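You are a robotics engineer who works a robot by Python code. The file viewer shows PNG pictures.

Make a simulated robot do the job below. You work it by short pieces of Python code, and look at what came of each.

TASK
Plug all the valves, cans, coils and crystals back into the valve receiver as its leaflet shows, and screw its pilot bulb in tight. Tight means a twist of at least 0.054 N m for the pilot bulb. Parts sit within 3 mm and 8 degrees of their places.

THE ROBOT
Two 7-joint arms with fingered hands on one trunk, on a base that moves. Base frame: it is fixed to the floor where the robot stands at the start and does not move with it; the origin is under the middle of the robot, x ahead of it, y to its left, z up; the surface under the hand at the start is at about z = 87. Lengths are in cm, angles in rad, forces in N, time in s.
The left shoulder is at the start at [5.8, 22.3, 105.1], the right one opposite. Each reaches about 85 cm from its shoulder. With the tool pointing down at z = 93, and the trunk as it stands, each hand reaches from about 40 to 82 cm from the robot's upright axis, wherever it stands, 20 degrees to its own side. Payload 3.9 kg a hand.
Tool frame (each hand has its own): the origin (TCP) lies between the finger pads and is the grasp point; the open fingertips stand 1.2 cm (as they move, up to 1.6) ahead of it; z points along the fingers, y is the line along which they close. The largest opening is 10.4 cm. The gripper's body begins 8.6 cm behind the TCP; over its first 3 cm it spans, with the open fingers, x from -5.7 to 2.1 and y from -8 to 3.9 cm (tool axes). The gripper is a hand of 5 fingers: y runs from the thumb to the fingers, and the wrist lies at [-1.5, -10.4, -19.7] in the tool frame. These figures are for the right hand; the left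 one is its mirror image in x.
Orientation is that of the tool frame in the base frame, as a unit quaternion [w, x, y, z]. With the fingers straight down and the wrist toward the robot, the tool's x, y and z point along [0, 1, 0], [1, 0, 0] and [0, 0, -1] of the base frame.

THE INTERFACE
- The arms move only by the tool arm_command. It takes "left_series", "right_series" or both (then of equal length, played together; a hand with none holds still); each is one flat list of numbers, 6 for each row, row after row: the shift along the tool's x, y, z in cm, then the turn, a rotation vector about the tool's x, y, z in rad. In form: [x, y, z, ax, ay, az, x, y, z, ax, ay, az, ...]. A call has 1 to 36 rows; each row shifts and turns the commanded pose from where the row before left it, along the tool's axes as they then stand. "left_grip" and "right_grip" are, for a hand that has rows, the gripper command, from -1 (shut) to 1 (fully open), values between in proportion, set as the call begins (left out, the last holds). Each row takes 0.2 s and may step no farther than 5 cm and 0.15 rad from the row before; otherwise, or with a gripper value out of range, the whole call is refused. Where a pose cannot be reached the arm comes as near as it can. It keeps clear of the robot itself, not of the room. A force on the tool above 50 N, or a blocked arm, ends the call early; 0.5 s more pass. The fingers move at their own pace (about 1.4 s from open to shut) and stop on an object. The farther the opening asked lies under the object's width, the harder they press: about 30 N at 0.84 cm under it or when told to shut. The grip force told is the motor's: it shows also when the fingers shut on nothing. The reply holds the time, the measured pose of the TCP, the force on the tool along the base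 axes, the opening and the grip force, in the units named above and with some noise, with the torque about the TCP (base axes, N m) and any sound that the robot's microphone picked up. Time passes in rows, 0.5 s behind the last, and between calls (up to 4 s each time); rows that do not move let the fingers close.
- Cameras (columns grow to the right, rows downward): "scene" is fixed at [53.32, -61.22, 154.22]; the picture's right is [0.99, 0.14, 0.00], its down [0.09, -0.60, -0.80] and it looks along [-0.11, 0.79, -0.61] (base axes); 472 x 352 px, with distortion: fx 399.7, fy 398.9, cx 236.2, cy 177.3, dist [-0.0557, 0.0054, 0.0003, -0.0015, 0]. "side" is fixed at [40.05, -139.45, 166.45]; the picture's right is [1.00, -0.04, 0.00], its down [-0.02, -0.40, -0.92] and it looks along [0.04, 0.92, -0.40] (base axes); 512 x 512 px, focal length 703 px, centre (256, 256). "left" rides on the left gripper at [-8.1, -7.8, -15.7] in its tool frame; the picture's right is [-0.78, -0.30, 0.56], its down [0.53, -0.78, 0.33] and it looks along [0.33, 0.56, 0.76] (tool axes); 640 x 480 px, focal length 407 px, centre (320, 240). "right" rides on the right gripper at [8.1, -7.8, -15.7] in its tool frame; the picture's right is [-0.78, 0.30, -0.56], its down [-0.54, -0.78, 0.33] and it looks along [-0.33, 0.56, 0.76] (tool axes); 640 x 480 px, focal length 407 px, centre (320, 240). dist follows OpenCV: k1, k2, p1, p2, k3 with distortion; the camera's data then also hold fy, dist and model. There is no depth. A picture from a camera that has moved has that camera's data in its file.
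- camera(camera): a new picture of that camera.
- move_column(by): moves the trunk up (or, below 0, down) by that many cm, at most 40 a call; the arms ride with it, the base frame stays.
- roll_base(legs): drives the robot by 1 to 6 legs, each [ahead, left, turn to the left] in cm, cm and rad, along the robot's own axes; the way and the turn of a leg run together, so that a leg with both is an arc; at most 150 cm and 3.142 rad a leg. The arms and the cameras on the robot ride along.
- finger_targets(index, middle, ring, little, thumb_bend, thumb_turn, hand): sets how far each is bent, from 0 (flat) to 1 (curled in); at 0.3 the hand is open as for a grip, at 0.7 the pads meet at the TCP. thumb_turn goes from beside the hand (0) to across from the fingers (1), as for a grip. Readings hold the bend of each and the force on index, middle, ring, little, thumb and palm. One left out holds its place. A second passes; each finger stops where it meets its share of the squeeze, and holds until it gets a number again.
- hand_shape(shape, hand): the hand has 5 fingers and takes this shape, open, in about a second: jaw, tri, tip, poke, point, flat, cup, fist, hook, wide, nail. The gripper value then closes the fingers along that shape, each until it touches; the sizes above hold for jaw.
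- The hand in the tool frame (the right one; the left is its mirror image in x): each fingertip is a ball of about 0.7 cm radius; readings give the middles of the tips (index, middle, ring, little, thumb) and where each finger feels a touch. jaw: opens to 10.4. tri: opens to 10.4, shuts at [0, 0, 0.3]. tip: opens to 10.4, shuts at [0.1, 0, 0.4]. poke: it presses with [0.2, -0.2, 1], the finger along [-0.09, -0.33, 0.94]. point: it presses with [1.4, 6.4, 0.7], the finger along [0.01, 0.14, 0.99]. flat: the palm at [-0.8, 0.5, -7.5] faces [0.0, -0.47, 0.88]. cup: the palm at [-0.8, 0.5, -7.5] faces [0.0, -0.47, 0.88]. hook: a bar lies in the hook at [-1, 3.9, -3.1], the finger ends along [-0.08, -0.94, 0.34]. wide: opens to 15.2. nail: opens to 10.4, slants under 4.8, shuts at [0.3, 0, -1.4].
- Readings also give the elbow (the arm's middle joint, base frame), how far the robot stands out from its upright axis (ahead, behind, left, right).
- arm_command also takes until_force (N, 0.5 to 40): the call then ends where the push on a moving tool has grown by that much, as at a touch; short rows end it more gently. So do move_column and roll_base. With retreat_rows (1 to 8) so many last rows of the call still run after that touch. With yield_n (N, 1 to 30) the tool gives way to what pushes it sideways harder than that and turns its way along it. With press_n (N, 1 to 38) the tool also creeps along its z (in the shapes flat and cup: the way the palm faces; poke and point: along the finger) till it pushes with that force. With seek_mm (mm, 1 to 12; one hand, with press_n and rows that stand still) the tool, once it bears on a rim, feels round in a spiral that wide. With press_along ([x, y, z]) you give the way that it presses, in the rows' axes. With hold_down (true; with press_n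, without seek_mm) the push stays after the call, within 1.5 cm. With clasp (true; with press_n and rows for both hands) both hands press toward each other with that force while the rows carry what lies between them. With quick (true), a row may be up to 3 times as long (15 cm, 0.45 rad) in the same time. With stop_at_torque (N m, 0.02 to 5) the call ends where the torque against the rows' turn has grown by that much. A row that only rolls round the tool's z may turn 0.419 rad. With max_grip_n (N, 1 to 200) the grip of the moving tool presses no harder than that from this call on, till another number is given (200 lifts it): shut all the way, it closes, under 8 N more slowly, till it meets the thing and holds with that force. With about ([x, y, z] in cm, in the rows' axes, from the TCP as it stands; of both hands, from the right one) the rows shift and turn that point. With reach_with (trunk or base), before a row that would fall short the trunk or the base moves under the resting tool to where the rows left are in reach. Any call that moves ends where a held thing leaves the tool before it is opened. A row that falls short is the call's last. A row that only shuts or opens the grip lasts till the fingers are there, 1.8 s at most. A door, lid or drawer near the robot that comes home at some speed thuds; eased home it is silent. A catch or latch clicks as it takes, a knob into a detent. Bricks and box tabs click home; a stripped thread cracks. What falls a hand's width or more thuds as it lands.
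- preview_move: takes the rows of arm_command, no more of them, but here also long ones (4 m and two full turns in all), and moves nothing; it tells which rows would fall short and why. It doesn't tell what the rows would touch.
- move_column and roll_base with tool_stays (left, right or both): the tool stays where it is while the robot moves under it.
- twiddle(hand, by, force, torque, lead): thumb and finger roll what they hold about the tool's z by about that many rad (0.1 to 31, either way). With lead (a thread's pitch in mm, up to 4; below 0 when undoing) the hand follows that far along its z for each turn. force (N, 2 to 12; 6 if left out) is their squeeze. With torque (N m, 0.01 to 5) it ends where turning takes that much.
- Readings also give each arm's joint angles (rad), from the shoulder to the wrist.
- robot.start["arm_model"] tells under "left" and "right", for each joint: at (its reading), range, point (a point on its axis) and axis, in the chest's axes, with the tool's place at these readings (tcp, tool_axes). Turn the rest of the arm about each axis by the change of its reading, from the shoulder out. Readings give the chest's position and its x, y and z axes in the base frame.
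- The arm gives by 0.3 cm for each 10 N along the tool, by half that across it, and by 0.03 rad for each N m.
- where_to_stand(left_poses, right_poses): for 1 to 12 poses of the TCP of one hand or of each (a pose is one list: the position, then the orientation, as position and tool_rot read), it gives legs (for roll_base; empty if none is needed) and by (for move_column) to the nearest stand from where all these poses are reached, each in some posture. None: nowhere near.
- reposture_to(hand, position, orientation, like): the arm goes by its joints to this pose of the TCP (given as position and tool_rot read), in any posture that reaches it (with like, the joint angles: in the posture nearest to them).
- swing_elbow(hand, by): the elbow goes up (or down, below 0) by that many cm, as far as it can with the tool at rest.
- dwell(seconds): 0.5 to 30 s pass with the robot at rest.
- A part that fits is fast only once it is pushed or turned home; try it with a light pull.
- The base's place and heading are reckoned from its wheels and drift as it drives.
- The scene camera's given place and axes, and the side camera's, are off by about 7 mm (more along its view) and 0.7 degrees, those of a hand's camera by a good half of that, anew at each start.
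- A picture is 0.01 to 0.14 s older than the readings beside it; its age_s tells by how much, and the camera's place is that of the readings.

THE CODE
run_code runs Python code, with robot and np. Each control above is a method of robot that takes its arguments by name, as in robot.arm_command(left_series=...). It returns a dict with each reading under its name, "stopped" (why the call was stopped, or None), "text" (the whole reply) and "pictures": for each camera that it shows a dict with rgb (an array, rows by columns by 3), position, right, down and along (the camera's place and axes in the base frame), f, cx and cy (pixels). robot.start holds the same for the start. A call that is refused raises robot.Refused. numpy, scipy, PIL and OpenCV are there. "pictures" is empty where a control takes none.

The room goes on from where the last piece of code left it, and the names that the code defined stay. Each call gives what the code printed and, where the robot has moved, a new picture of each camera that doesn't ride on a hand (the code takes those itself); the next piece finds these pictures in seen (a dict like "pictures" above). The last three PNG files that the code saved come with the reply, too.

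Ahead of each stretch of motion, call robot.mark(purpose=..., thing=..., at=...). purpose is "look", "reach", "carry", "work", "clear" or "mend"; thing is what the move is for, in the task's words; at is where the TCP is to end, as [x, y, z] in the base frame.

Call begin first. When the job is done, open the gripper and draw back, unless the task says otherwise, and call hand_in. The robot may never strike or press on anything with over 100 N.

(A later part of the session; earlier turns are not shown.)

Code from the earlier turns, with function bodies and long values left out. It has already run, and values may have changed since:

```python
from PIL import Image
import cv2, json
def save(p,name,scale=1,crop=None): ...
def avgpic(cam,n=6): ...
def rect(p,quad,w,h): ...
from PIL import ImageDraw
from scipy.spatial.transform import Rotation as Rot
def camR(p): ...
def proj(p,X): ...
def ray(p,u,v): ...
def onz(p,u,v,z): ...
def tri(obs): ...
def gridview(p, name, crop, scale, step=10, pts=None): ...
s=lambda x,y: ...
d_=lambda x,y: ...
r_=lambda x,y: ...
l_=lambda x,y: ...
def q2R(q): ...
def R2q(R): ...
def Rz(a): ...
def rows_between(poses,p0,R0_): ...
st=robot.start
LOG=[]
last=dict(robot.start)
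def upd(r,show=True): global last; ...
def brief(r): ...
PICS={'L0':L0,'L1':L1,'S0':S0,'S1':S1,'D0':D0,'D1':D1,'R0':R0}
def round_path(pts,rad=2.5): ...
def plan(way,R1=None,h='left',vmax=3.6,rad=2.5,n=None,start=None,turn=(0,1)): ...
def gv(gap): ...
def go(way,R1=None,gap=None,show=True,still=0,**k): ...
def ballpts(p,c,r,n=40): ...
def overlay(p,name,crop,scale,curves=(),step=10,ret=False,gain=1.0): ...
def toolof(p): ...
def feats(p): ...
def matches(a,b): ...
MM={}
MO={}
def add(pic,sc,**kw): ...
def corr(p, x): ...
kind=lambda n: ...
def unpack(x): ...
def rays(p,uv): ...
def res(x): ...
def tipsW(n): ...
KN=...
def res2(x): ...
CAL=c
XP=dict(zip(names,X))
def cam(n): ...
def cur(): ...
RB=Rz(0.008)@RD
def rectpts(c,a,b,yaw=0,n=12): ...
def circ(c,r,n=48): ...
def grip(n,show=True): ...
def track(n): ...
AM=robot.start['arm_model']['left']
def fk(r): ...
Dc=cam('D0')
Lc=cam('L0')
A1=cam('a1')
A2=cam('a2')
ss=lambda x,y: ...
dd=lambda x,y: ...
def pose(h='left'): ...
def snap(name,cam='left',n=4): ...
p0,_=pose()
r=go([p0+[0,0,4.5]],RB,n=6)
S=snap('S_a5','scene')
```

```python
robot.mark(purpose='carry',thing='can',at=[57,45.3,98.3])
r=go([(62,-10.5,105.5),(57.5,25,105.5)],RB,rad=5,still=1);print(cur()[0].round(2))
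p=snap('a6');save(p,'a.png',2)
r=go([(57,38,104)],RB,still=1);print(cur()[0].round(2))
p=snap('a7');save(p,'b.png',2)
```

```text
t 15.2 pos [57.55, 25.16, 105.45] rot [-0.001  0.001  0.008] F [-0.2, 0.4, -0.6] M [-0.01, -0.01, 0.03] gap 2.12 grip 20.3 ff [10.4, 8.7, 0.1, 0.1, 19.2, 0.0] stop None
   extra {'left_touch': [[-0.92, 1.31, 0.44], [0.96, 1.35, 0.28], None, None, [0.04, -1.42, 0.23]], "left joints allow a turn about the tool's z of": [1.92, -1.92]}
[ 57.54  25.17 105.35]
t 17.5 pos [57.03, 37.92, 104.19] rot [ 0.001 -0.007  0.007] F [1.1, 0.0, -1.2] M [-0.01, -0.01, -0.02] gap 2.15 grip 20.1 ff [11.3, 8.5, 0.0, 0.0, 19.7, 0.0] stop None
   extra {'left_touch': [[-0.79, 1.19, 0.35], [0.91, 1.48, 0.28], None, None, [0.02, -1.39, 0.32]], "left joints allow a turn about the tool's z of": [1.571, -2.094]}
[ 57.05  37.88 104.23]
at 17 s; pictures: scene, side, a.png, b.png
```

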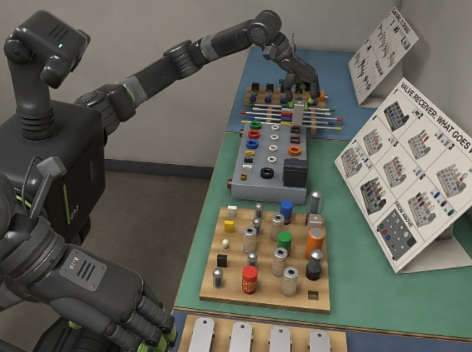

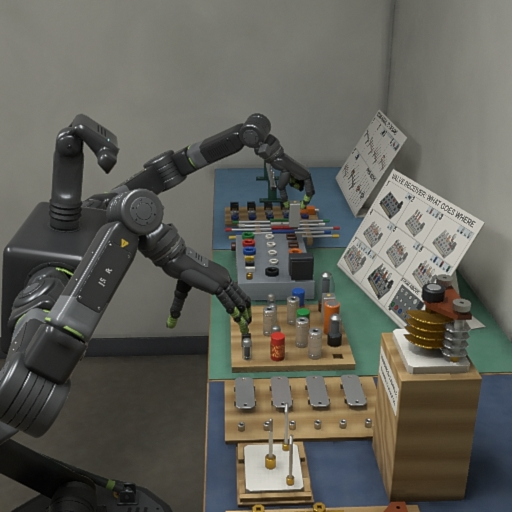

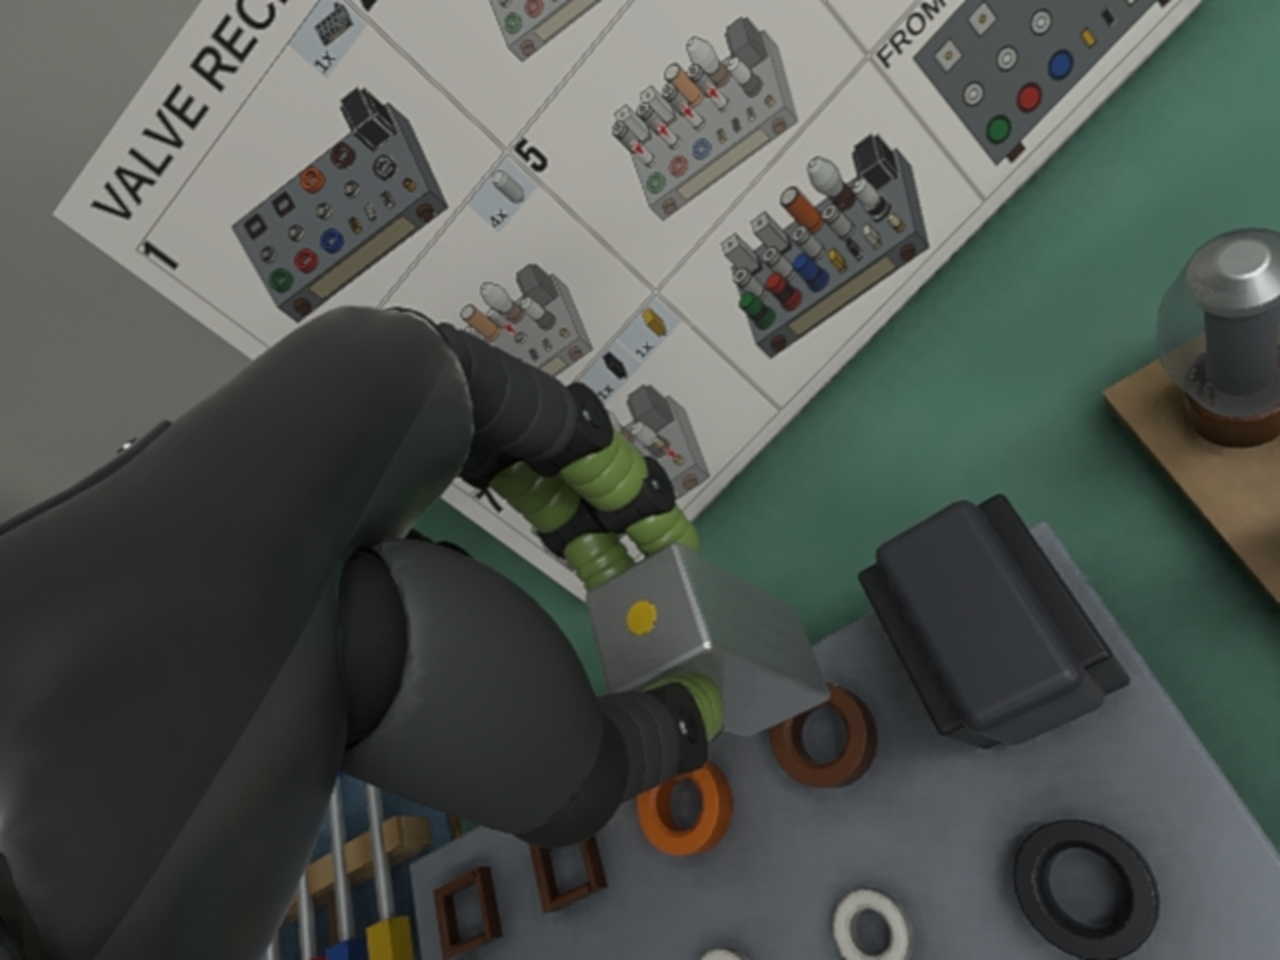

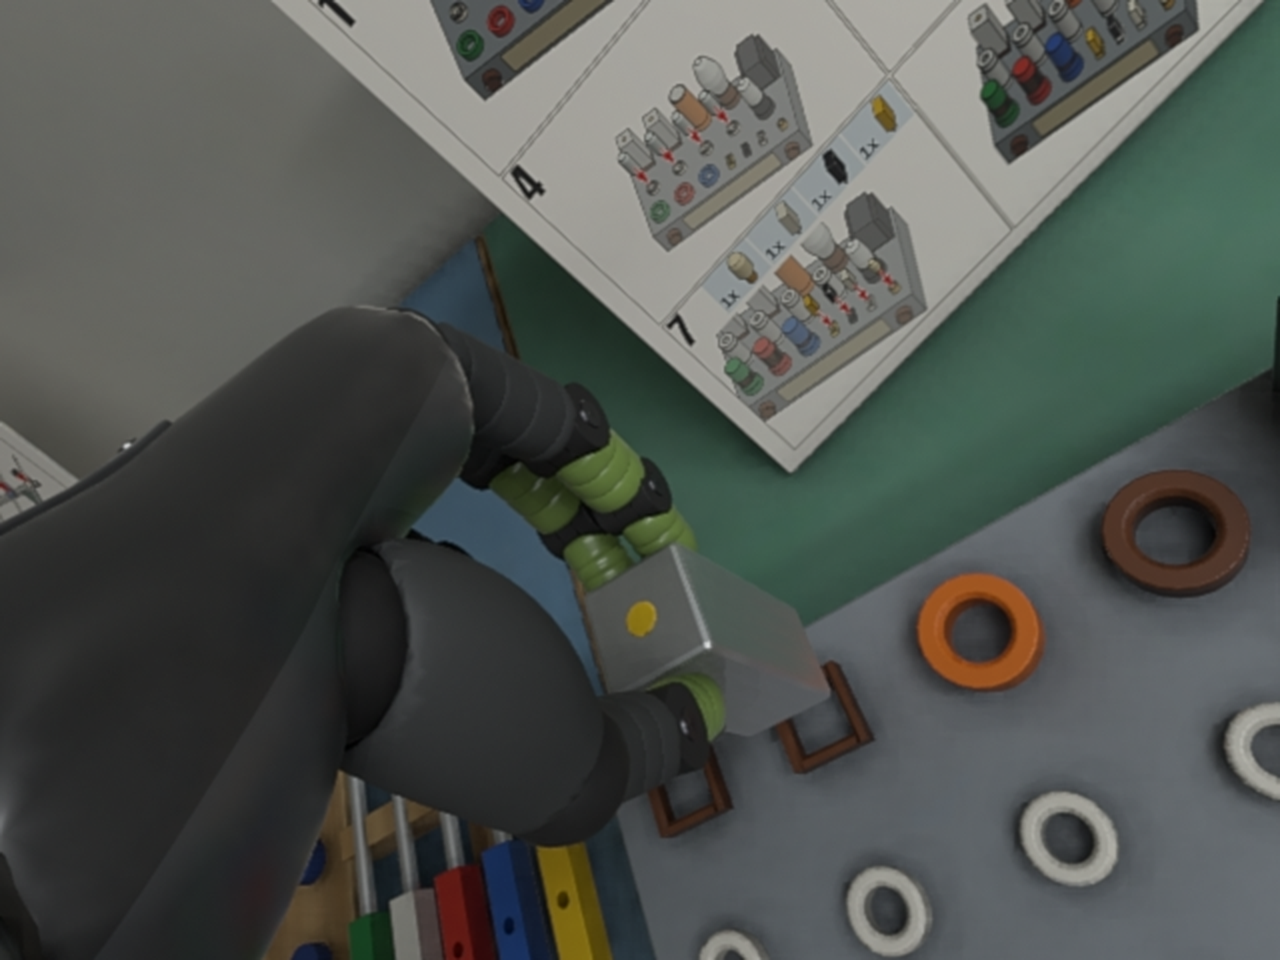

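```python
overlay(cam('a7'),'a.png',(380,220,640,480),5,step=20,gain=1.5)
overlay(cam('a6'),'b.png',(200,330,460,480),5,step=20,gain=1.5)
```

```text
at 17 s; pictures: a.png, b.png
```

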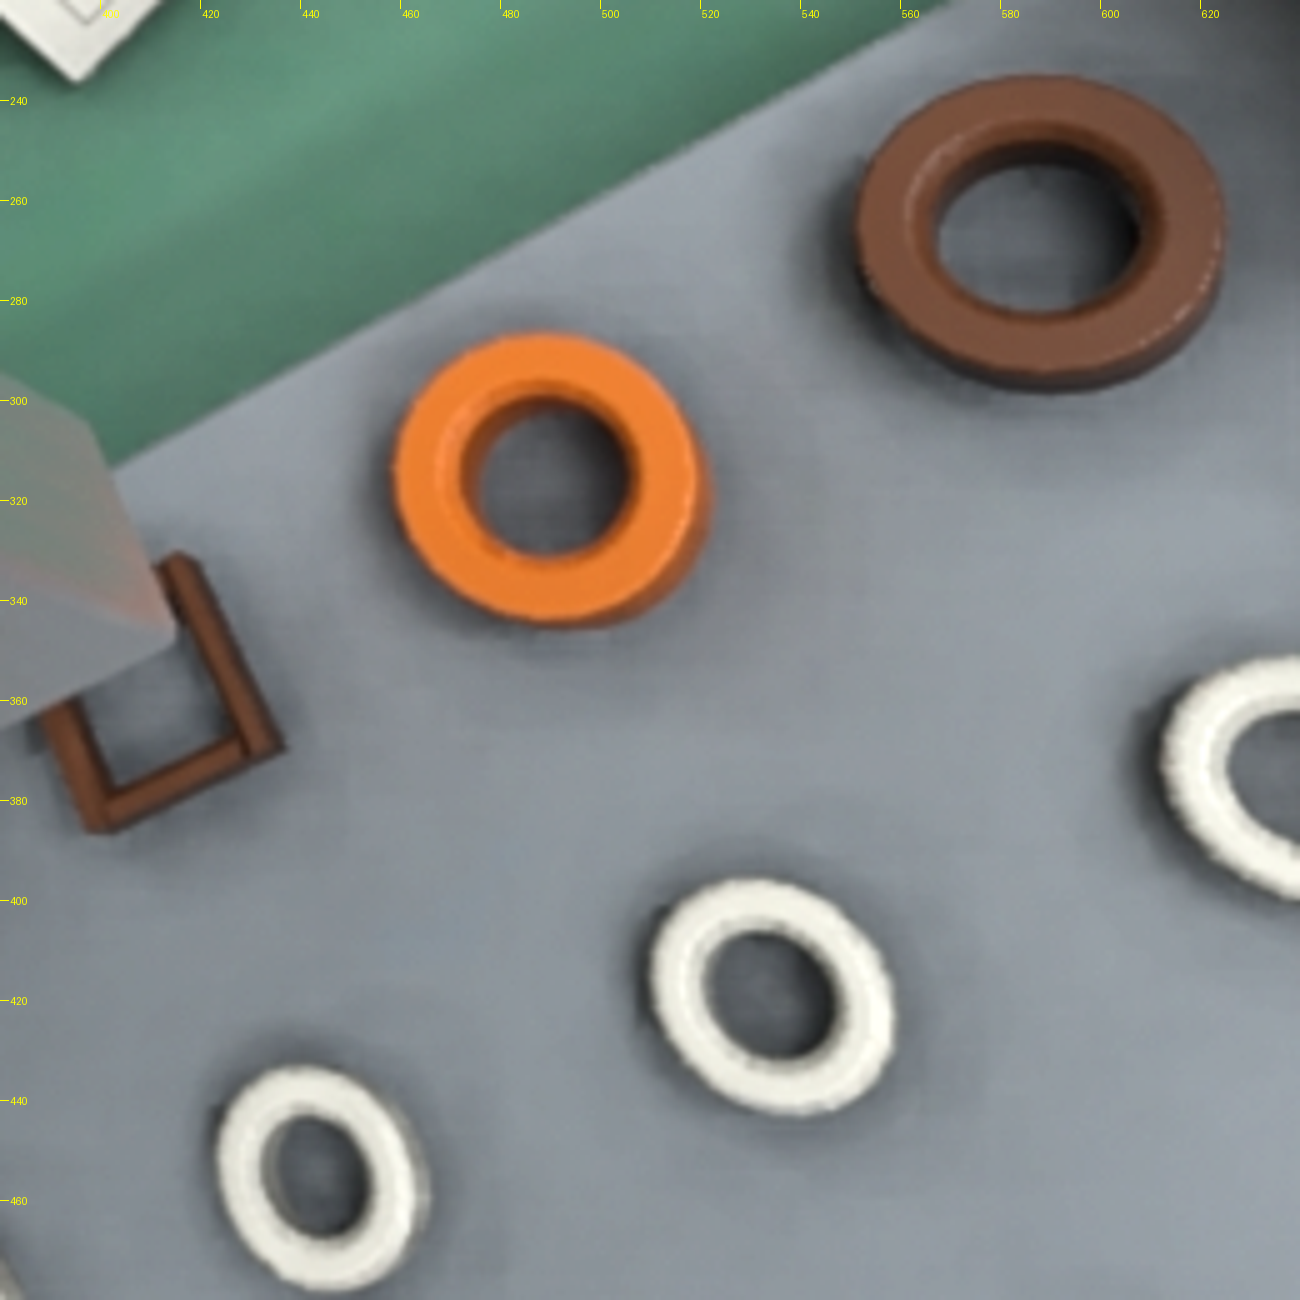

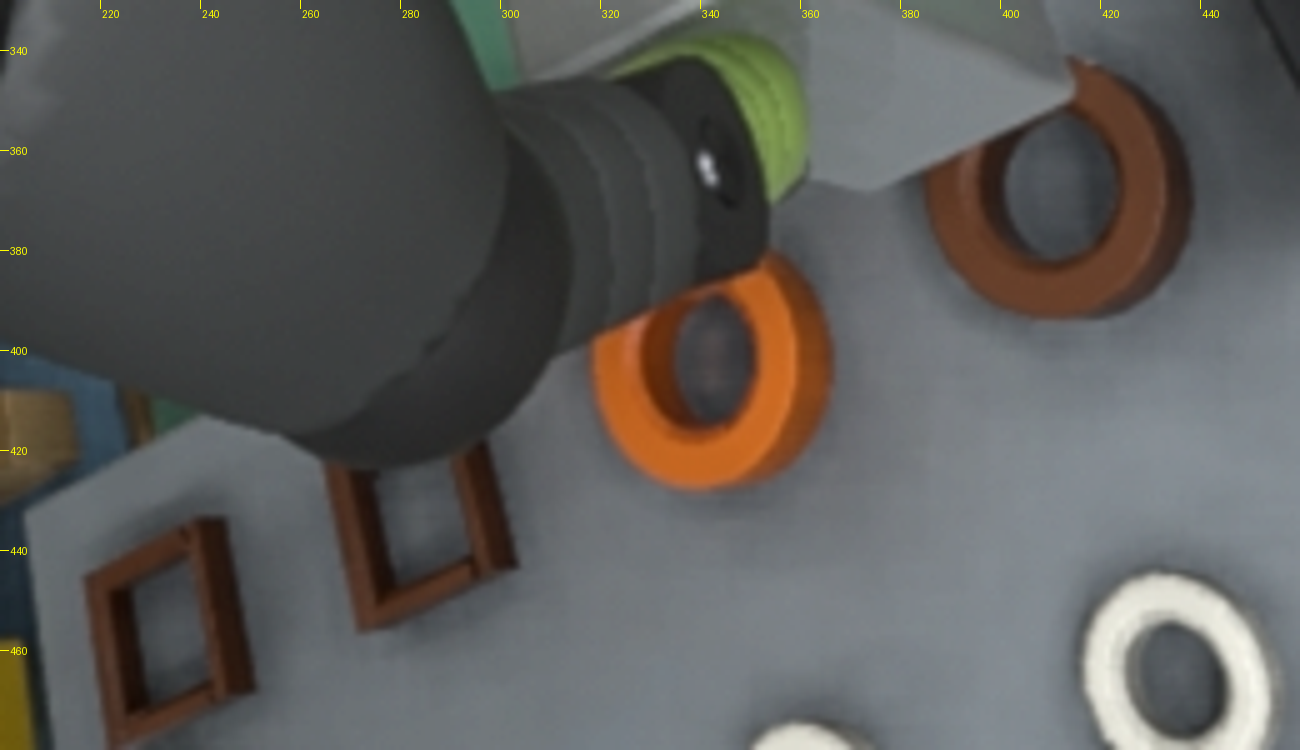

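```python
from scipy.spatial import ConvexHull
from scipy import ndimage as ndi
def mat_pts(o):
    if o['k']=='box':
        return np.array([[u,v,t] for t in(0,1) for u in(-1,1) for v in(-1,1)],float)
    t=np.linspace(0,2*np.pi,72,endpoint=False)
    prof=o.get('prof',[(0,1),(1,1)])
    return np.concatenate([np.c_[r*np.cos(t),r*np.sin(t),z+0*t] for z,r in prof])
def world(o,m):
    R=o['R'] if 'R' in o else Rz(o.get('yaw',0))
    return (m*[o['a']/2,o.get('b',o['a'])/2,o['h']])@R.T+[o['x'],o['y'],o['z']]
def hull2d(p,o):
    m=mat_pts(o);uv=proj(p,world(o,m));h=ConvexHull(uv).vertices;return m[h],uv[h]
def resample(m,uv,sp=2.0,skipcorner=False):
    m=np.r_[m,m[:1]];uv=np.r_[uv,uv[:1]];d=np.diff(uv,axis=0);l=np.linalg.norm(d,axis=1);s=np.r_[0,np.cumsum(l)]
    q=np.arange(sp/2,s[-1],sp);i=np.clip(np.searchsorted(s,q)-1,0,len(l)-1);f=(q-s[i])/l[i]
    M=m[i]*(1-f[:,None])+m[i+1]*f[:,None];N=np.c_[d[i,1],-d[i,0]]/l[i,None]
    if skipcorner:
        ok=(f*l[i]>1.5)&((1-f)*l[i]>1.5);M,N=M[ok],N[ok]
    return M,N
def contour(p,o,sp=2.0):
    m,uv=hull2d(p,o);M,N=resample(m,uv,sp,o['k']=='box')
    for z,r in o.get('rings',[]):
        t=np.linspace(0,2*np.pi,72,endpoint=False);m=np.c_[r*np.cos(t),r*np.sin(t),z+0*t];uv=proj(p,world(o,m));h=ConvexHull(uv).vertices
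        M2,N2=resample(m[h],uv[h],sp);M=np.r_[M,M2];N=np.r_[N,N2]
    return M,N
HAND=np.array([(0,255),(80,205),(170,149),(215,152),(245,172),(300,190),(312,220),(300,250),(250,265),(235,280),(275,305),(300,345),(312,400),(300,418),(280,427),(250,420),(180,392),(150,430),(135,480),(0,480)])
def handmask(n,q=None):
    m=np.zeros((480,640),np.uint8)
    if kind(n)!='L': return np.zeros(PICS[n]['rgb'].shape[:2],np.uint8)
    cv2.fillPoly(m,[HAND.astype(np.int32)],1);p=cam(n);t,R=toolof(PICS[n]);T=PICS[n]['tips']
    def blob(P,r):
        pts=np.concatenate([proj(p,ballpts(p,t+R@np.array(c,float),ri)) for c,ri in zip(P,r)]);cv2.fillConvexPoly(m,cv2.convexHull(pts.astype(np.int32)),1)
    th=T[4];k=np.clip((th[1]+5.9)/3.9,0,1.3);j=th+[0,0.6-1.5*k,-1.7]
    blob([th,j],[0.9,0.9]);blob([j,[0,min(j[1]+1.5,-3.2) if k<0.5 else j[1]-0.4,-4.5]],[0.95,1.2])
    for f in T[:4]:
        if f[2]>-2.5: blob([f,[f[0],min(f[1]+2.2,6.2),-2.6]],[0.8,0.9])
    return m
def fimg(n):
    p=PICS[n]
    if 'f32' not in p: p['f32']=cv2.GaussianBlur(np.sqrt(p['rgb'].astype(np.float32)*255),(0,0),0.5)
    return p['f32']
def edges(n,uv,N,w=3.0):
    im=fimg(n);s=np.arange(-w-1,w+1.01,0.25);T=np.c_[-N[:,1],N[:,0]];acc=0
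    for tt in(-1,0,1):
        P=uv[:,None,:]+s[None,:,None]*N[:,None,:]+tt*T[:,None,:]-0.5
        acc=acc+cv2.remap(im,P[...,0].astype(np.float32),P[...,1].astype(np.float32),cv2.INTER_CUBIC,borderMode=cv2.BORDER_REPLICATE)/3
    g=np.linalg.norm(acc[:,6:]-acc[:,:-6],axis=2);sc=s[3:-3]
    gw=g*np.exp(-0.5*(sc/(w*1.2))**2)
    i=gw.argmax(1);ar=np.arange(len(i));ok=(i>0)&(i<len(sc)-1);i=np.clip(i,1,len(sc)-2)
    a,b,c_=g[ar,i-1],g[ar,i],g[ar,i+1];den=a-2*b+c_;off=np.clip(np.where(den<-1e-6,0.5*(a-c_)/np.minimum(den,-1e-6),0),-1,1)
    return sc[i]+off*0.25,b*ok
def measure(n,q,o,occ=(),w=3.0,mask=None,minst=8,sp=2.0):
    M,N=contour(q,o,sp);uv=proj(q,world(o,M));H,W=PICS[n]['rgb'].shape[:2]
    m=(handmask(n) if mask is None else mask).copy()
    for b in occ: cv2.fillConvexPoly(m,hull2d(q,b)[1].round().astype(np.int32),1)
    m=cv2.dilate(m,np.ones((5,5),np.uint8))
    ok=(uv[:,0]>3)&(uv[:,0]<W-3)&(uv[:,1]>3)&(uv[:,1]<H-3)
    ok[ok]=m[uv[ok,1].astype(int),uv[ok,0].astype(int)]==0
    M,N,uv=M[ok],N[ok],uv[ok]
    if len(M)==0: return M,N,uv,np.zeros(0)
    d,st_=edges(n,uv,N,w);ok=st_>minst
    return M[ok],N[ok],(uv+d[:,None]*N)[ok],np.clip(st_[ok]/30,0.3,1)
def draw(q,name,crop,scale,objs=(),meas=(),gain=1.4,ret=False):
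    im=overlay(q,None,crop,scale,[world(o,contour(q,o,3)[0]) for o in objs],step=20,ret=True,gain=gain);d=ImageDraw.Draw(im)
    for uv in meas:
        for u,v in uv:
            x=(u-crop[0])*scale;y=(v-crop[1])*scale;d.rectangle([x-.5,y-.5,x+.5,y+.5],fill='cyan')
    if ret: return im
    im.save(name)
ZC=91.43
SK={'sq1':dict(k='box',x=56.9,y=45.3,z=ZC,a=2.6,b=2.6,h=0.6,yaw=0.01),'sq2':dict(k='box',x=56.97,y=39.6,z=ZC,a=2.6,b=2.6,h=0.6,yaw=0.01),
'or':dict(k='rev',x=57.0,y=33.6,z=ZC,a=3.6,h=0.8),'br':dict(k='rev',x=57.1,y=27.0,z=ZC,a=3.7,h=0.9),'blk':dict(k='rev',x=50.08,y=21.58,z=ZC,a=3.7,h=0.9),
'w4':dict(k='rev',x=50.98,y=28.1,z=ZC,a=2.5,h=0.6),'w3':dict(k='rev',x=50.9,y=33.85,z=ZC,a=2.5,h=0.6),'w2':dict(k='rev',x=50.85,y=39.6,z=ZC,a=2.5,h=0.6),'w1':dict(k='rev',x=50.8,y=45.4,z=ZC,a=2.5,h=0.6)}
draw(cam('a7'),'a.png',(300,220,640,480),4,SK.values());draw(cam('a6'),'b.png',(200,300,640,480),3,SK.values())
Image.fromarray((PICS['a7']['rgb']*(1-0.5*handmask('a7')[...,None])).astype(np.uint8)*1).save('c.png')
```

```text
at 17 s; pictures: a.png, b.png, c.png
```

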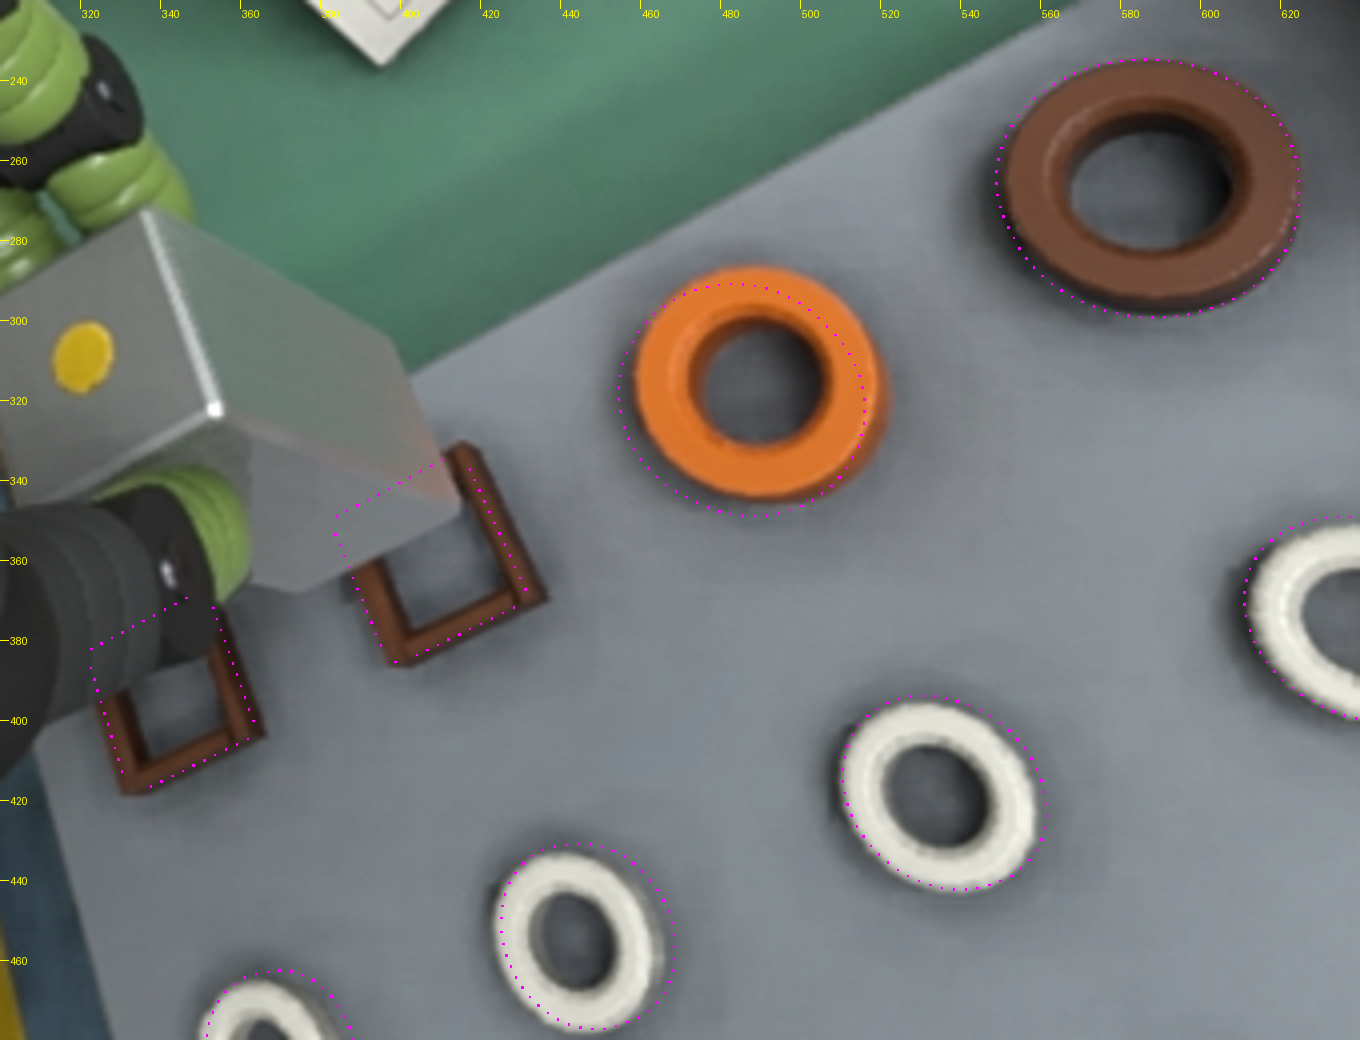

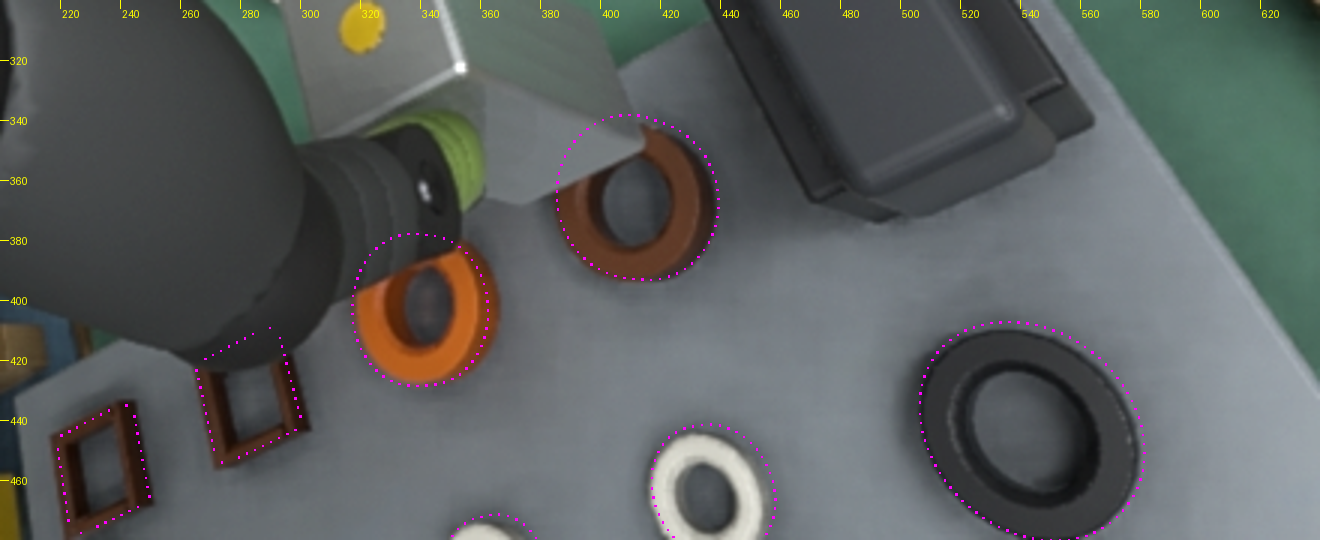

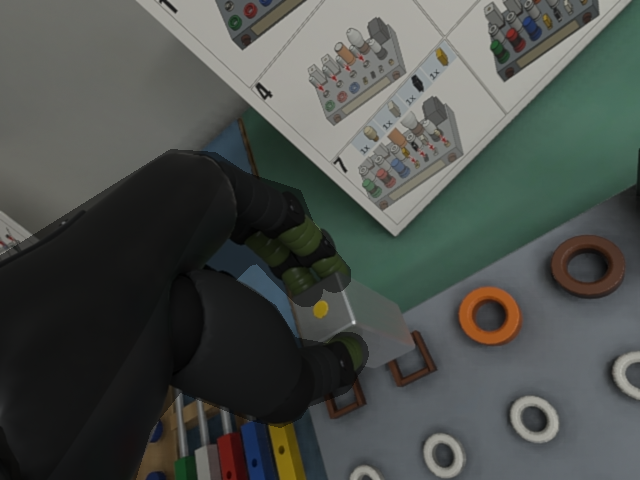

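```python
class Prob:
    def __init__(s): s.v={};s.pr={};s.B=[]
    def par(s,k,val,sg,prior=None):
        if k not in s.v: s.v[k]=float(val);s.pr[k]=(float(val) if prior is None else prior,sg)
        return k
    def block(s,keys,f,robust=True): s.B.append((keys,f,robust))
    def solve(s,it=3):
        ks=list(s.v);ix={k:i for i,k in enumerate(ks)}
        for _ in range(it):
            H=np.diag([1/s.pr[k][1]**2 for k in ks]);g=np.array([(s.v[k]-s.pr[k][0])/s.pr[k][1]**2 for k in ks])
            for keys,f,rob in s.B:
                x=np.array([s.v[k] for k in keys]);r=f(x)
                if len(r)==0: continue
                J=np.stack([(f(x+1e-5*e)-r)/1e-5 for e in np.eye(len(x))],1)
                w=rob(r) if callable(rob) else (1/(1+(r/2)**2) if rob else np.ones(len(r)));ii=[ix[k] for k in keys]
                np.add.at(H,np.ix_(ii,ii),J.T@(w[:,None]*J));np.add.at(g,ii,J.T@(w*r))
            dx=-np.linalg.solve(H,g)
            for k,d in zip(ks,dx): s.v[k]+=d
        s.sd=dict(zip(ks,np.sqrt(np.diag(np.linalg.inv(H)))))
def base(n):
    p=PICS[n];return {k:p[k] for k in p if k in('position','right','down','along','f','cx','cy','fy','dist','rgb')}
PP={}
def cam(n): return corr(base(n),CAL[kind(n)]+PP.get(n,0))
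ZB=87.27
PT={'ifA':dict(k='box',x=62.08,y=4.2,z=ZB,a=2.6,b=2.6,h=6.55,yaw=0.008),'ifB':dict(k='box',x=62.16,y=-11.49,z=ZB,a=2.6,b=2.6,h=6.55,yaw=0.008),
'orange':dict(k='rev',x=62.05,y=-1.05,z=ZB,a=3.1,h=7.3,prof=[(0,1),(0.985,1),(1,0.92)]),
'green':dict(k='rev',x=55.6,y=-1.05,z=ZB,a=2.8,h=5.36),'red':dict(k='rev',x=49.27,y=-11.56,z=ZB,a=2.8,h=5.36),'blue':dict(k='rev',x=55.6,y=9.38,z=ZB,a=2.8,h=5.36)}
for i in '1234': PT['sh'+i]=dict(k='rev',x=XP['sh'+i][0],y=XP['sh'+i][1],z=ZB,a=2.6,h=6.2,prof=[(0,1),(0.985,1),(1,0.93)],rings=[(1,0.42)])
SK['or'].update(x=57.15,y=33.35);SK['sq2'].update(y=39.4);SK['w2'].update(y=39.8);SK['w1'].update(y=45.65)
draw(cam('a2'),'a.png',(280,170,640,480),4,PT.values());draw(cam('a1'),'b.png',(360,120,640,480),4,PT.values())
```

```text
at 17 s; pictures: a.png, b.png
```

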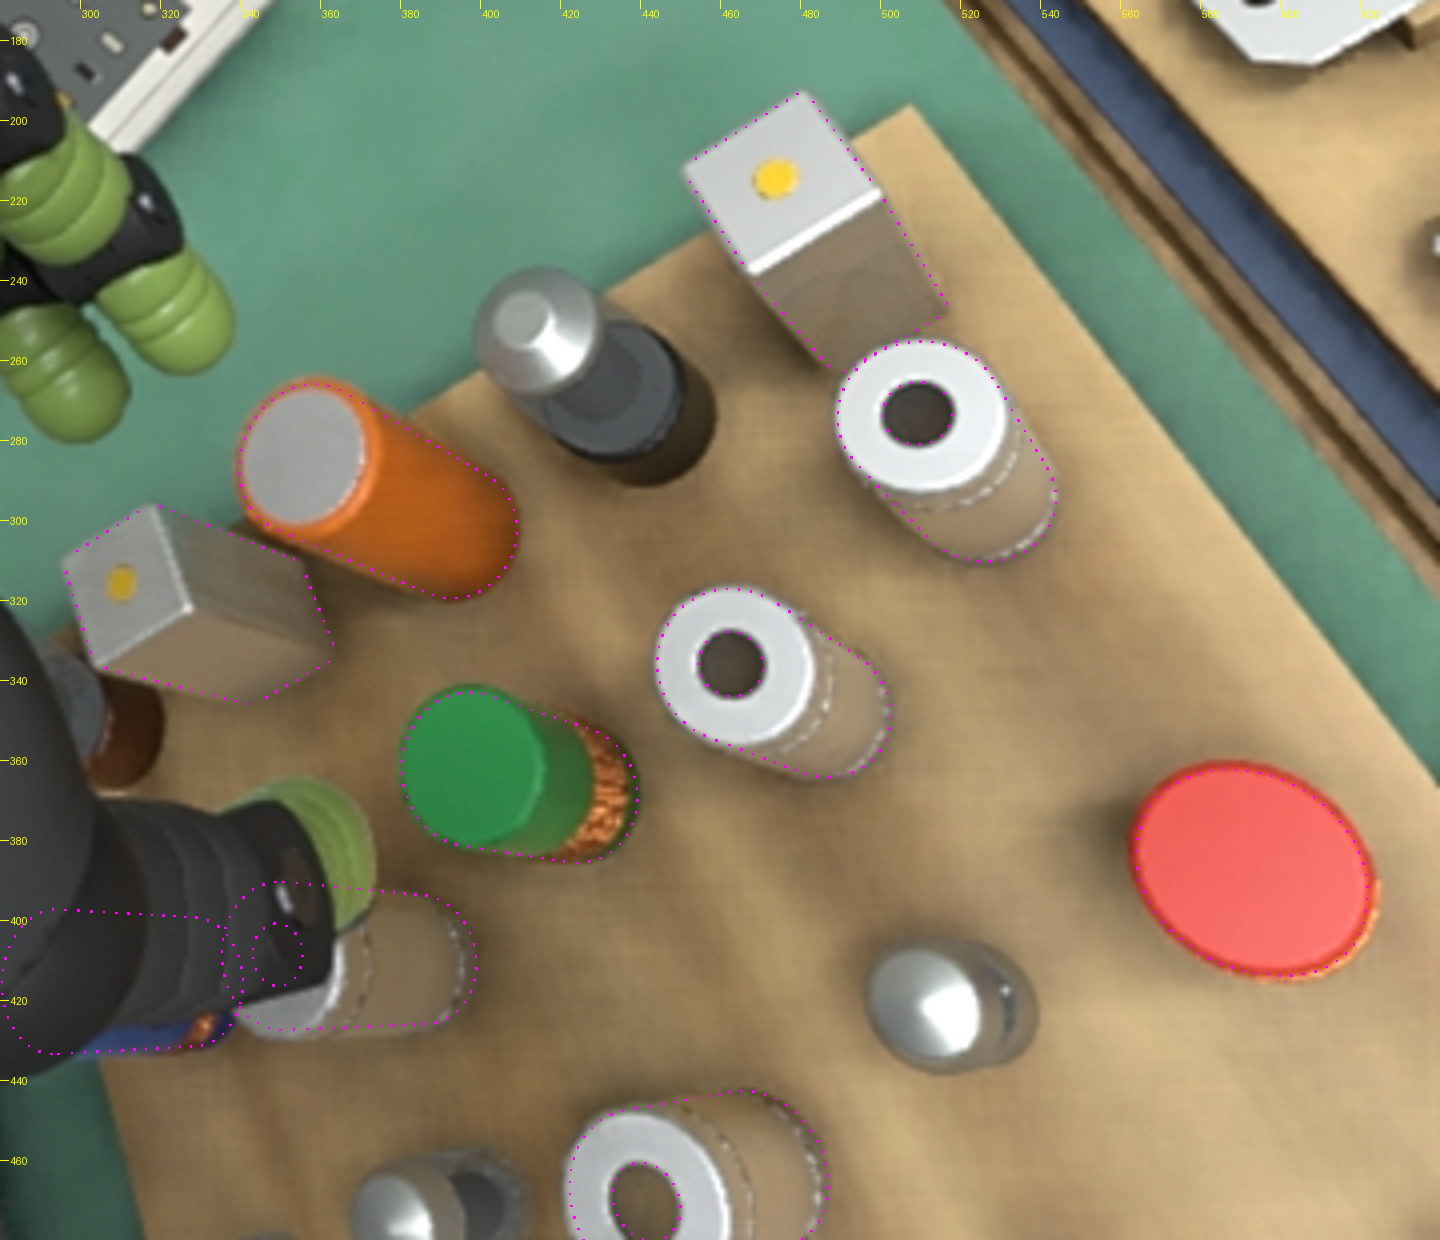

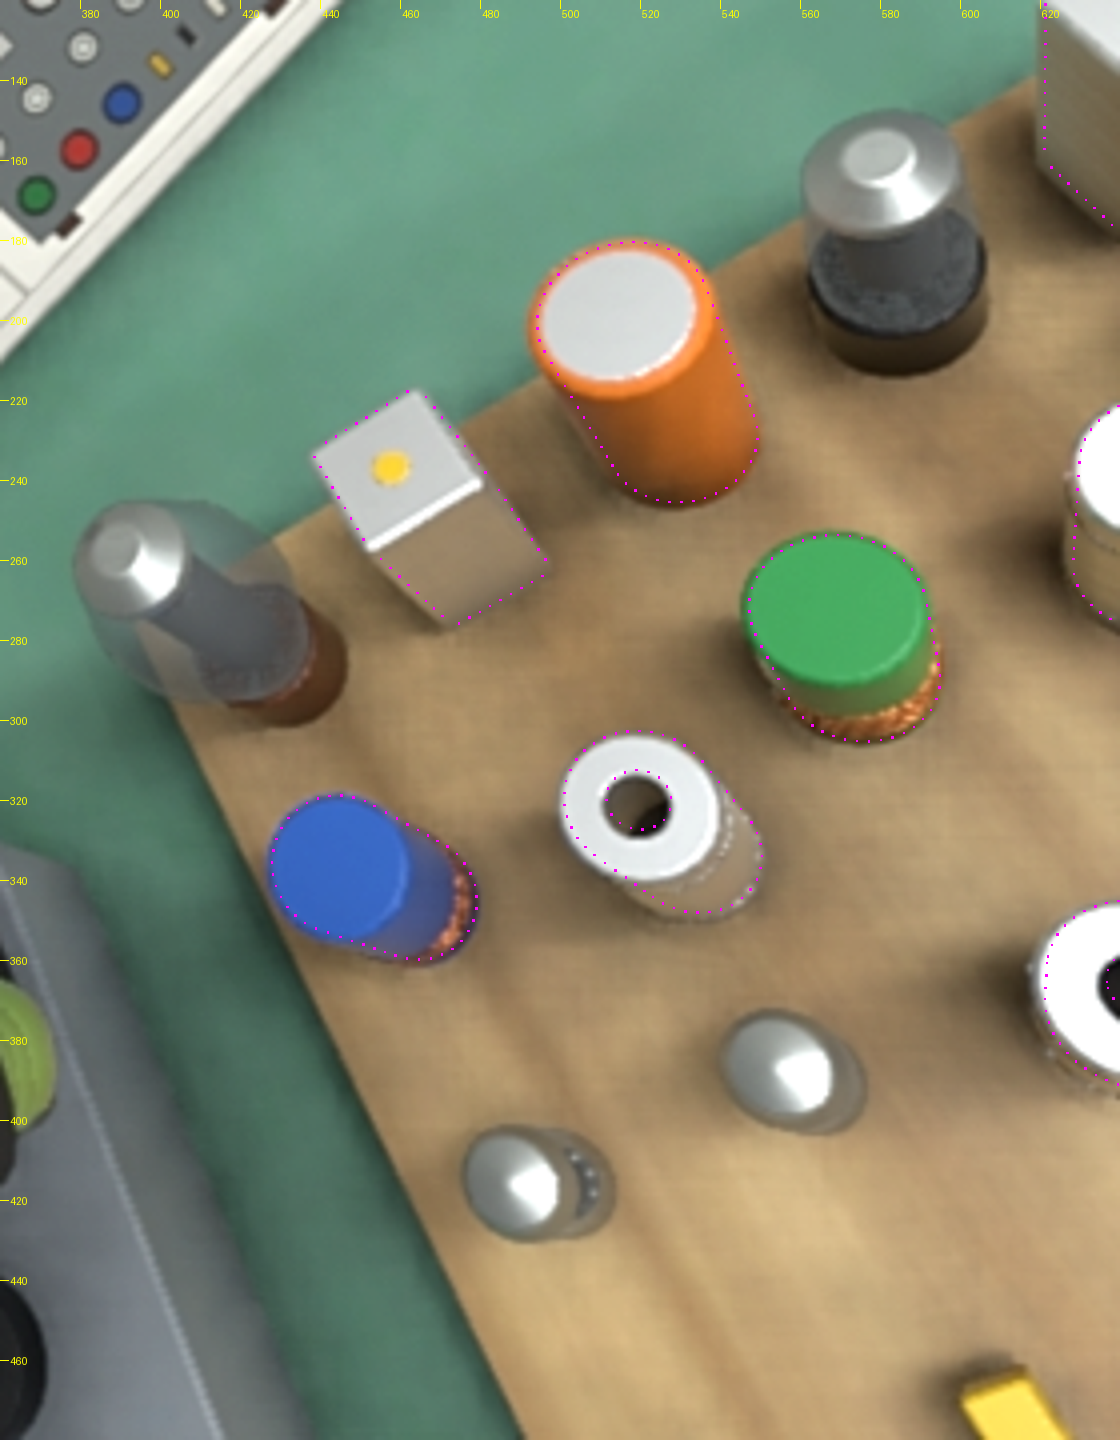

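```python
for i,n in enumerate(('a1','a2','a3')): PICS[n]['rd']=LOG[i+1]
PICS['a4']['rd']=LOG[5];PICS['L1']['rd']=LOG[0];PICS['L0']['rd']=st
OBJ={**SK,**PT}
GROUP={'sq1':'sq','sq2':'sq','ifA':'if','ifB':'if','green':'coil','red':'coil','blue':'coil',**{'w'+i:'w' for i in '1234'},**{'sh'+i:'sh' for i in '1234'}}
XM={n:np.zeros((480,640),np.uint8) for n in('a5','a6','a7')}
for n in XM: cv2.fillPoly(XM[n],[np.array([(291,296),(338,270),(398,302),(417,348),(374,370),(305,350)])],1)
VIS={'L1':['sq1','or','br','blk','w4','blue'],'a1':['sq1','sq2','or','blk','w4','ifA','ifB','orange','green','blue','sh2','sh3','sh4'],
'a2':['ifA','ifB','orange','green','red','sh1','sh2','sh3','sh4'],'a3':['ifB','sh1','orange'],'a4':['sh1','orange','sh2'],'a5':['sh1','orange','sh2'],
'a6':['sq1','sq2','or','br','blk','w4','w3'],'a7':['sq1','sq2','or','br','w1','w2','w3','w4'],
'R0':['ifA','ifB','orange','green','red','sh1','sh2','sh3'],'S0':['sq1','sq2','or','w1','w2','w3','w4','ifB','red','sh1','sh2','sh3','orange'],'D0':['w1','w2','w3','w4','blk','ifB','red','sh1']}
PAIRS=[('L1','a1'),('a1','a2'),('a2','a3'),('a3','a4'),('a4','a5'),('L1','a6'),('a1','a6'),('a6','a7'),('L1','a7'),('a2','a5')]
for ab in PAIRS:
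    if ab not in MM: MM[ab]=matches(*ab)
print({k:len(v) for k,v in MM.items()})
def occluders(q,k,pool):
    o=OBJ[k];dist=lambda b:np.hypot(b['x']-q['position'][0],b['y']-q['position'][1])
    return [OBJ[j] for j in pool if j!=k and dist(OBJ[j])<dist(o) and OBJ[j]['h']>1.5 and (world(OBJ[j],np.array([[0,0,1.]]))[0]-q['position'])@q['along']>5]
def BA(w=3.0,it=2):
    P=Prob();sg={'L':(.005,.3),'R':(.005,.3),'S':(.01,.7),'D':(.01,.7)}
    ck={c_:[P.par((c_,i),CAL[c_][i],sg[c_][i//3],0) for i in range(6)] for c_ in 'LRSD'}
    def keys(n): return ck[kind(n)]+[P.par((n,i),PP.get(n,np.zeros(6))[i],((.002,.1) if kind(n)=='L' else (1e-5,1e-4))[i//3],0) for i in range(6)]
    for n,ks in VIS.items():
        q=cam(n);b=base(n);m=handmask(n)|XM.get(n,0)
        for k in ks:
            o=OBJ[k];g=GROUP.get(k,k);M,N,uv,wt=measure(n,q,o,occluders(q,k,ks),w=w if kind(n) in'LR' else 1.8,mask=m,sp=2.5)
            if len(M)<4: continue
            ok=[P.par((k,'x'),o['x'],1),P.par((k,'y'),o['y'],1),P.par(('zc' if k in SK else 'zb'),o['z'],1),P.par((g,'a'),o['a'],.3),P.par((g,'h'),o['h'],.3),P.par((k,'yaw'),o.get('yaw',0),.01 if o['k']=='box' else 1e-5)]
            def f(x,b=b,o=o,M=M,N=N,uv=uv,wt=wt):
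                o2=dict(o,x=x[12],y=x[13],z=x[14],a=x[15],b=x[15]*o.get('b',o['a'])/o['a'],h=x[16],yaw=x[17])
                return ((proj(corr(b,x[:6]+x[6:12]),world(o2,M))-uv)*N).sum(1)*wt/0.8
            P.block(keys(n)+ok,f,lambda r:1/(1+(r/0.8)**2))
    for a,b in PAIRS:
        m=MM[a,b];m=m[::max(1,len(m)//60)];A=np.array([q[0] for q in m]);B=np.array([q[1] for q in m])
        def f(x,a=base(a),b=base(b),A=A,B=B):
            ca,cb=corr(a,x[:6]+x[6:12]),corr(b,x[12:18]+x[18:24]);da,db=rays(ca,A),rays(cb,B);nn=np.cross(cb['position']-ca['position'],da);nn/=np.linalg.norm(nn,axis=1)[:,None]
            return (nn*db).sum(1)*407/0.5
        P.block(keys(a)+keys(b),f)
    for n,Pw,u,v,s_ in KN:
        P.block(ck[kind(n)],lambda x,b=base(n),Pw=Pw,u=u,v=v,s_=s_:(proj(corr(b,x),Pw)[0]-[u,v])/s_)
    for k in('leaf_bl','leaf_br','leaf_tl','bc1','bc2','bc3','ch_br'):
        kk=[P.par((k,i),XP[k][i],2) for i in range(3)]
        if k[0]=='b': kk[2]='zb'
        for n,u,v in MO[k]:
            n={'L0':'L1'}.get(n,n)
            P.block(keys(n)+kk,lambda x,b=base(n),u=u,v=v:(proj(corr(b,x[:6]+x[6:12]),x[12:])[0]-[u,v])/0.5)
    P.solve(it)
    for c_ in CAL: CAL[c_]=np.array([P.v[c_,i] for i in range(6)])
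    for n in VIS: PP[n]=np.array([P.v[n,i] for i in range(6)])
    for k,o in OBJ.items():
        if (k,'x') in P.v:
            g=GROUP.get(k,k);
            if 'b' in o: o['b']*=P.v[g,'a']/o['a']
            o.update(x=P.v[k,'x'],y=P.v[k,'y'],z=P.v['zc' if k in SK else 'zb'],a=P.v[g,'a'],h=P.v[g,'h'],yaw=P.v[k,'yaw'])
    return P
for w in(3.5,3,2.5,2): P=BA(w)
print({k:v.round(4) for k,v in CAL.items()},[round(P.sd['L',i],4) for i in range(6)])
for k,o in OBJ.items(): print(k,{j:round(o[j],3) for j in('x','y','z','a','h','yaw')})
def truetool(n):
    return toolof(corr(base(n),PP.get(n,np.zeros(6))))
for n in VIS:
    if kind(n)=='L':
        t,R=truetool(n);t2,R2=toolof(PICS[n]);rd=PICS[n]['rd']
        print(n,'true-read',(t-rd['left_position']).round(2),Rot.from_matrix(R@q2R(rd['left_tool_rot']).T).as_rotvec().round(4),'true-cam',(t-t2).round(2),Rot.from_matrix(R@R2.T).as_rotvec().round(4))
draw(cam('a7'),'a.png',(300,220,640,480),4,SK.values());draw(cam('a6'),'b.png',(200,300,640,480),3,SK.values())
```

```text
{('L1', 'a1'): 413, ('a1', 'a2'): 342, ('L1', 'a2'): 108, ('a2', 'a3'): 95, ('a3', 'a4'): 229, ('a4', 'a5'): 142, ('L1', 'a6'): 406, ('a1', 'a6'): 133, ('a6', 'a7'): 128, ('L1', 'a7'): 56, ('a2', 'a5'): 146}
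{'L': array([ 0.0069, -0.001 ,  0.0018, -0.2231,  0.1317,  0.4916]), 'R': array([ 0.0024,  0.    ,  0.0023, -0.1008,  0.0626, -0.0649]), 'S': array([ 0.0054, -0.0057, -0.0034,  0.0275,  0.1739, -0.3197]), 'D': array([ 0.0032,  0.0071,  0.0007,  0.0082, -0.7587,  0.7188])} [np.float64(0.0014), np.float64(0.0013), np.float64(0.0014), np.float64(0.0389), np.float64(0.043), np.float64(0.093)]
sq1 {'x': np.float64(56.937), 'y': np.float64(45.149), 'z': np.float64(91.617), 'a': np.float64(2.97), 'h': np.float64(-0.065), 'yaw': np.float64(0.004)}
sq2 {'x': np.float64(56.97), 'y': np.float64(39.387), 'z': np.float64(91.617), 'a': np.float64(2.97), 'h': np.float64(-0.065), 'yaw': np.float64(0.009)}
or {'x': np.float64(56.942), 'y': np.float64(33.139), 'z': np.float64(91.617), 'a': np.float64(3.571), 'h': np.float64(1.039), 'yaw': np.float64(0.0)}
br {'x': np.float64(56.973), 'y': np.float64(26.956), 'z': np.float64(91.617), 'a': np.float64(3.57), 'h': np.float64(1.111), 'yaw': np.float64(0.0)}
blk {'x': np.float64(50.033), 'y': np.float64(21.557), 'z': np.float64(91.617), 'a': np.float64(3.585), 'h': np.float64(0.995), 'yaw': np.float64(-0.0)}
w4 {'x': np.float64(50.895), 'y': np.float64(28.17), 'z': np.float64(91.617), 'a': np.float64(2.345), 'h': np.float64(0.495), 'yaw': np.float64(-0.0)}
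w3 {'x': np.float64(50.86), 'y': np.float64(33.918), 'z': np.float64(91.617), 'a': np.float64(2.345), 'h': np.float64(0.495), 'yaw': np.float64(0.0)}
w2 {'x': np.float64(50.832), 'y': np.float64(39.758), 'z': np.float64(91.617), 'a': np.float64(2.345), 'h': np.float64(0.495), 'yaw': np.float64(-0.0)}
w1 {'x': np.float64(50.789), 'y': np.float64(45.656), 'z': np.float64(91.617), 'a': np.float64(2.345), 'h': np.float64(0.495), 'yaw': np.float64(-0.0)}
ifA {'x': np.float64(61.954), 'y': np.float64(3.991), 'z': np.float64(87.54), 'a': np.float64(2.715), 'h': np.float64(6.404), 'yaw': np.float64(0.008)}
ifB {'x': np.float64(62.074), 'y': np.float64(-11.613), 'z': np.float64(87.54), 'a': np.float64(2.715), 'h': np.float64(6.404), 'yaw': np.float64(-0.02)}
orange {'x': np.float64(61.934), 'y': np.float64(-1.224), 'z': np.float64(87.54), 'a': np.float64(3.326), 'h': np.float64(6.899), 'yaw': np.float64(0.0)}
green {'x': np.float64(55.587), 'y': np.float64(-1.235), 'z': np.float64(87.54), 'a': np.float64(2.984), 'h': np.float64(5.194), 'yaw': np.float64(-0.0)}
red {'x': np.float64(49.258), 'y': np.float64(-11.699), 'z': np.float64(87.54), 'a': np.float64(2.984), 'h': np.float64(5.194), 'yaw': np.float64(0.0)}
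blue {'x': np.float64(55.509), 'y': np.float64(9.178), 'z': np.float64(87.54), 'a': np.float64(2.984), 'h': np.float64(5.194), 'yaw': np.float64(-0.0)}
sh1 {'x': np.float64(57.162), 'y': np.float64(-11.367), 'z': np.float64(87.54), 'a': np.float64(2.689), 'h': np.float64(5.984), 'yaw': np.float64(-0.0)}
sh2 {'x': np.float64(54.888), 'y': np.float64(-6.61), 'z': np.float64(87.54), 'a': np.float64(2.689), 'h': np.float64(5.984), 'yaw': np.float64(-0.0)}
sh3 {'x': np.float64(48.031), 'y': np.float64(-1.336), 'z': np.float64(87.54), 'a': np.float64(2.689), 'h': np.float64(5.984), 'yaw': np.float64(-0.0)}
sh4 {'x': np.float64(53.807), 'y': np.float64(3.533), 'z': np.float64(87.54), 'a': np.float64(2.689), 'h': np.float64(5.984), 'yaw': np.float64(-0.0)}
L1 true-read [ 0.03  0.06 -0.05] [-0.0001  0.0015  0.0012] true-cam [-0.03  0.04 -0.08] [-0.0002  0.0006  0.0009]
a1 true-read [0.07 0.08 0.11] [0.0005 0.0017 0.0013] true-cam [ 0.05 -0.09  0.03] [ 0.0001  0.0004 -0.0005]
a2 true-read [ 0.04 -0.02  0.06] [ 0.0033 -0.0011  0.0017] true-cam [ 0.01 -0.03  0.04] [ 0.0005  0.0011 -0.0003]
a3 true-read [-0.08  0.01  0.11] [-0.0011 -0.0044  0.0003] true-cam [-0.05 -0.15  0.1 ] [-0.0001 -0.0028 -0.0023]
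a4 true-read [ 0.03 -0.08 -0.1 ] [-0.0009 -0.0005  0.0029] true-cam [-0.02  0.09  0.01] [-0.0014  0.0008  0.0007]
a5 true-read [-0.01 -0.09  0.13] [ 0.0011 -0.001   0.0033] true-cam [0.08 0.04 0.  ] [0.0009 0.001  0.0018]
a6 true-read [ 0.03  0.02 -0.04] [0.0013 0.0003 0.0003] true-cam [0.04 0.01 0.06] [ 0.0001 -0.0001  0.0008]
a7 true-read [ 0.06  0.03 -0.11] [0.0007 0.0008 0.0012] true-cam [ 0.04  0.08 -0.15] [-0.0002 -0.001  -0.0011]
at 17 s; pictures: a.png, b.png
```

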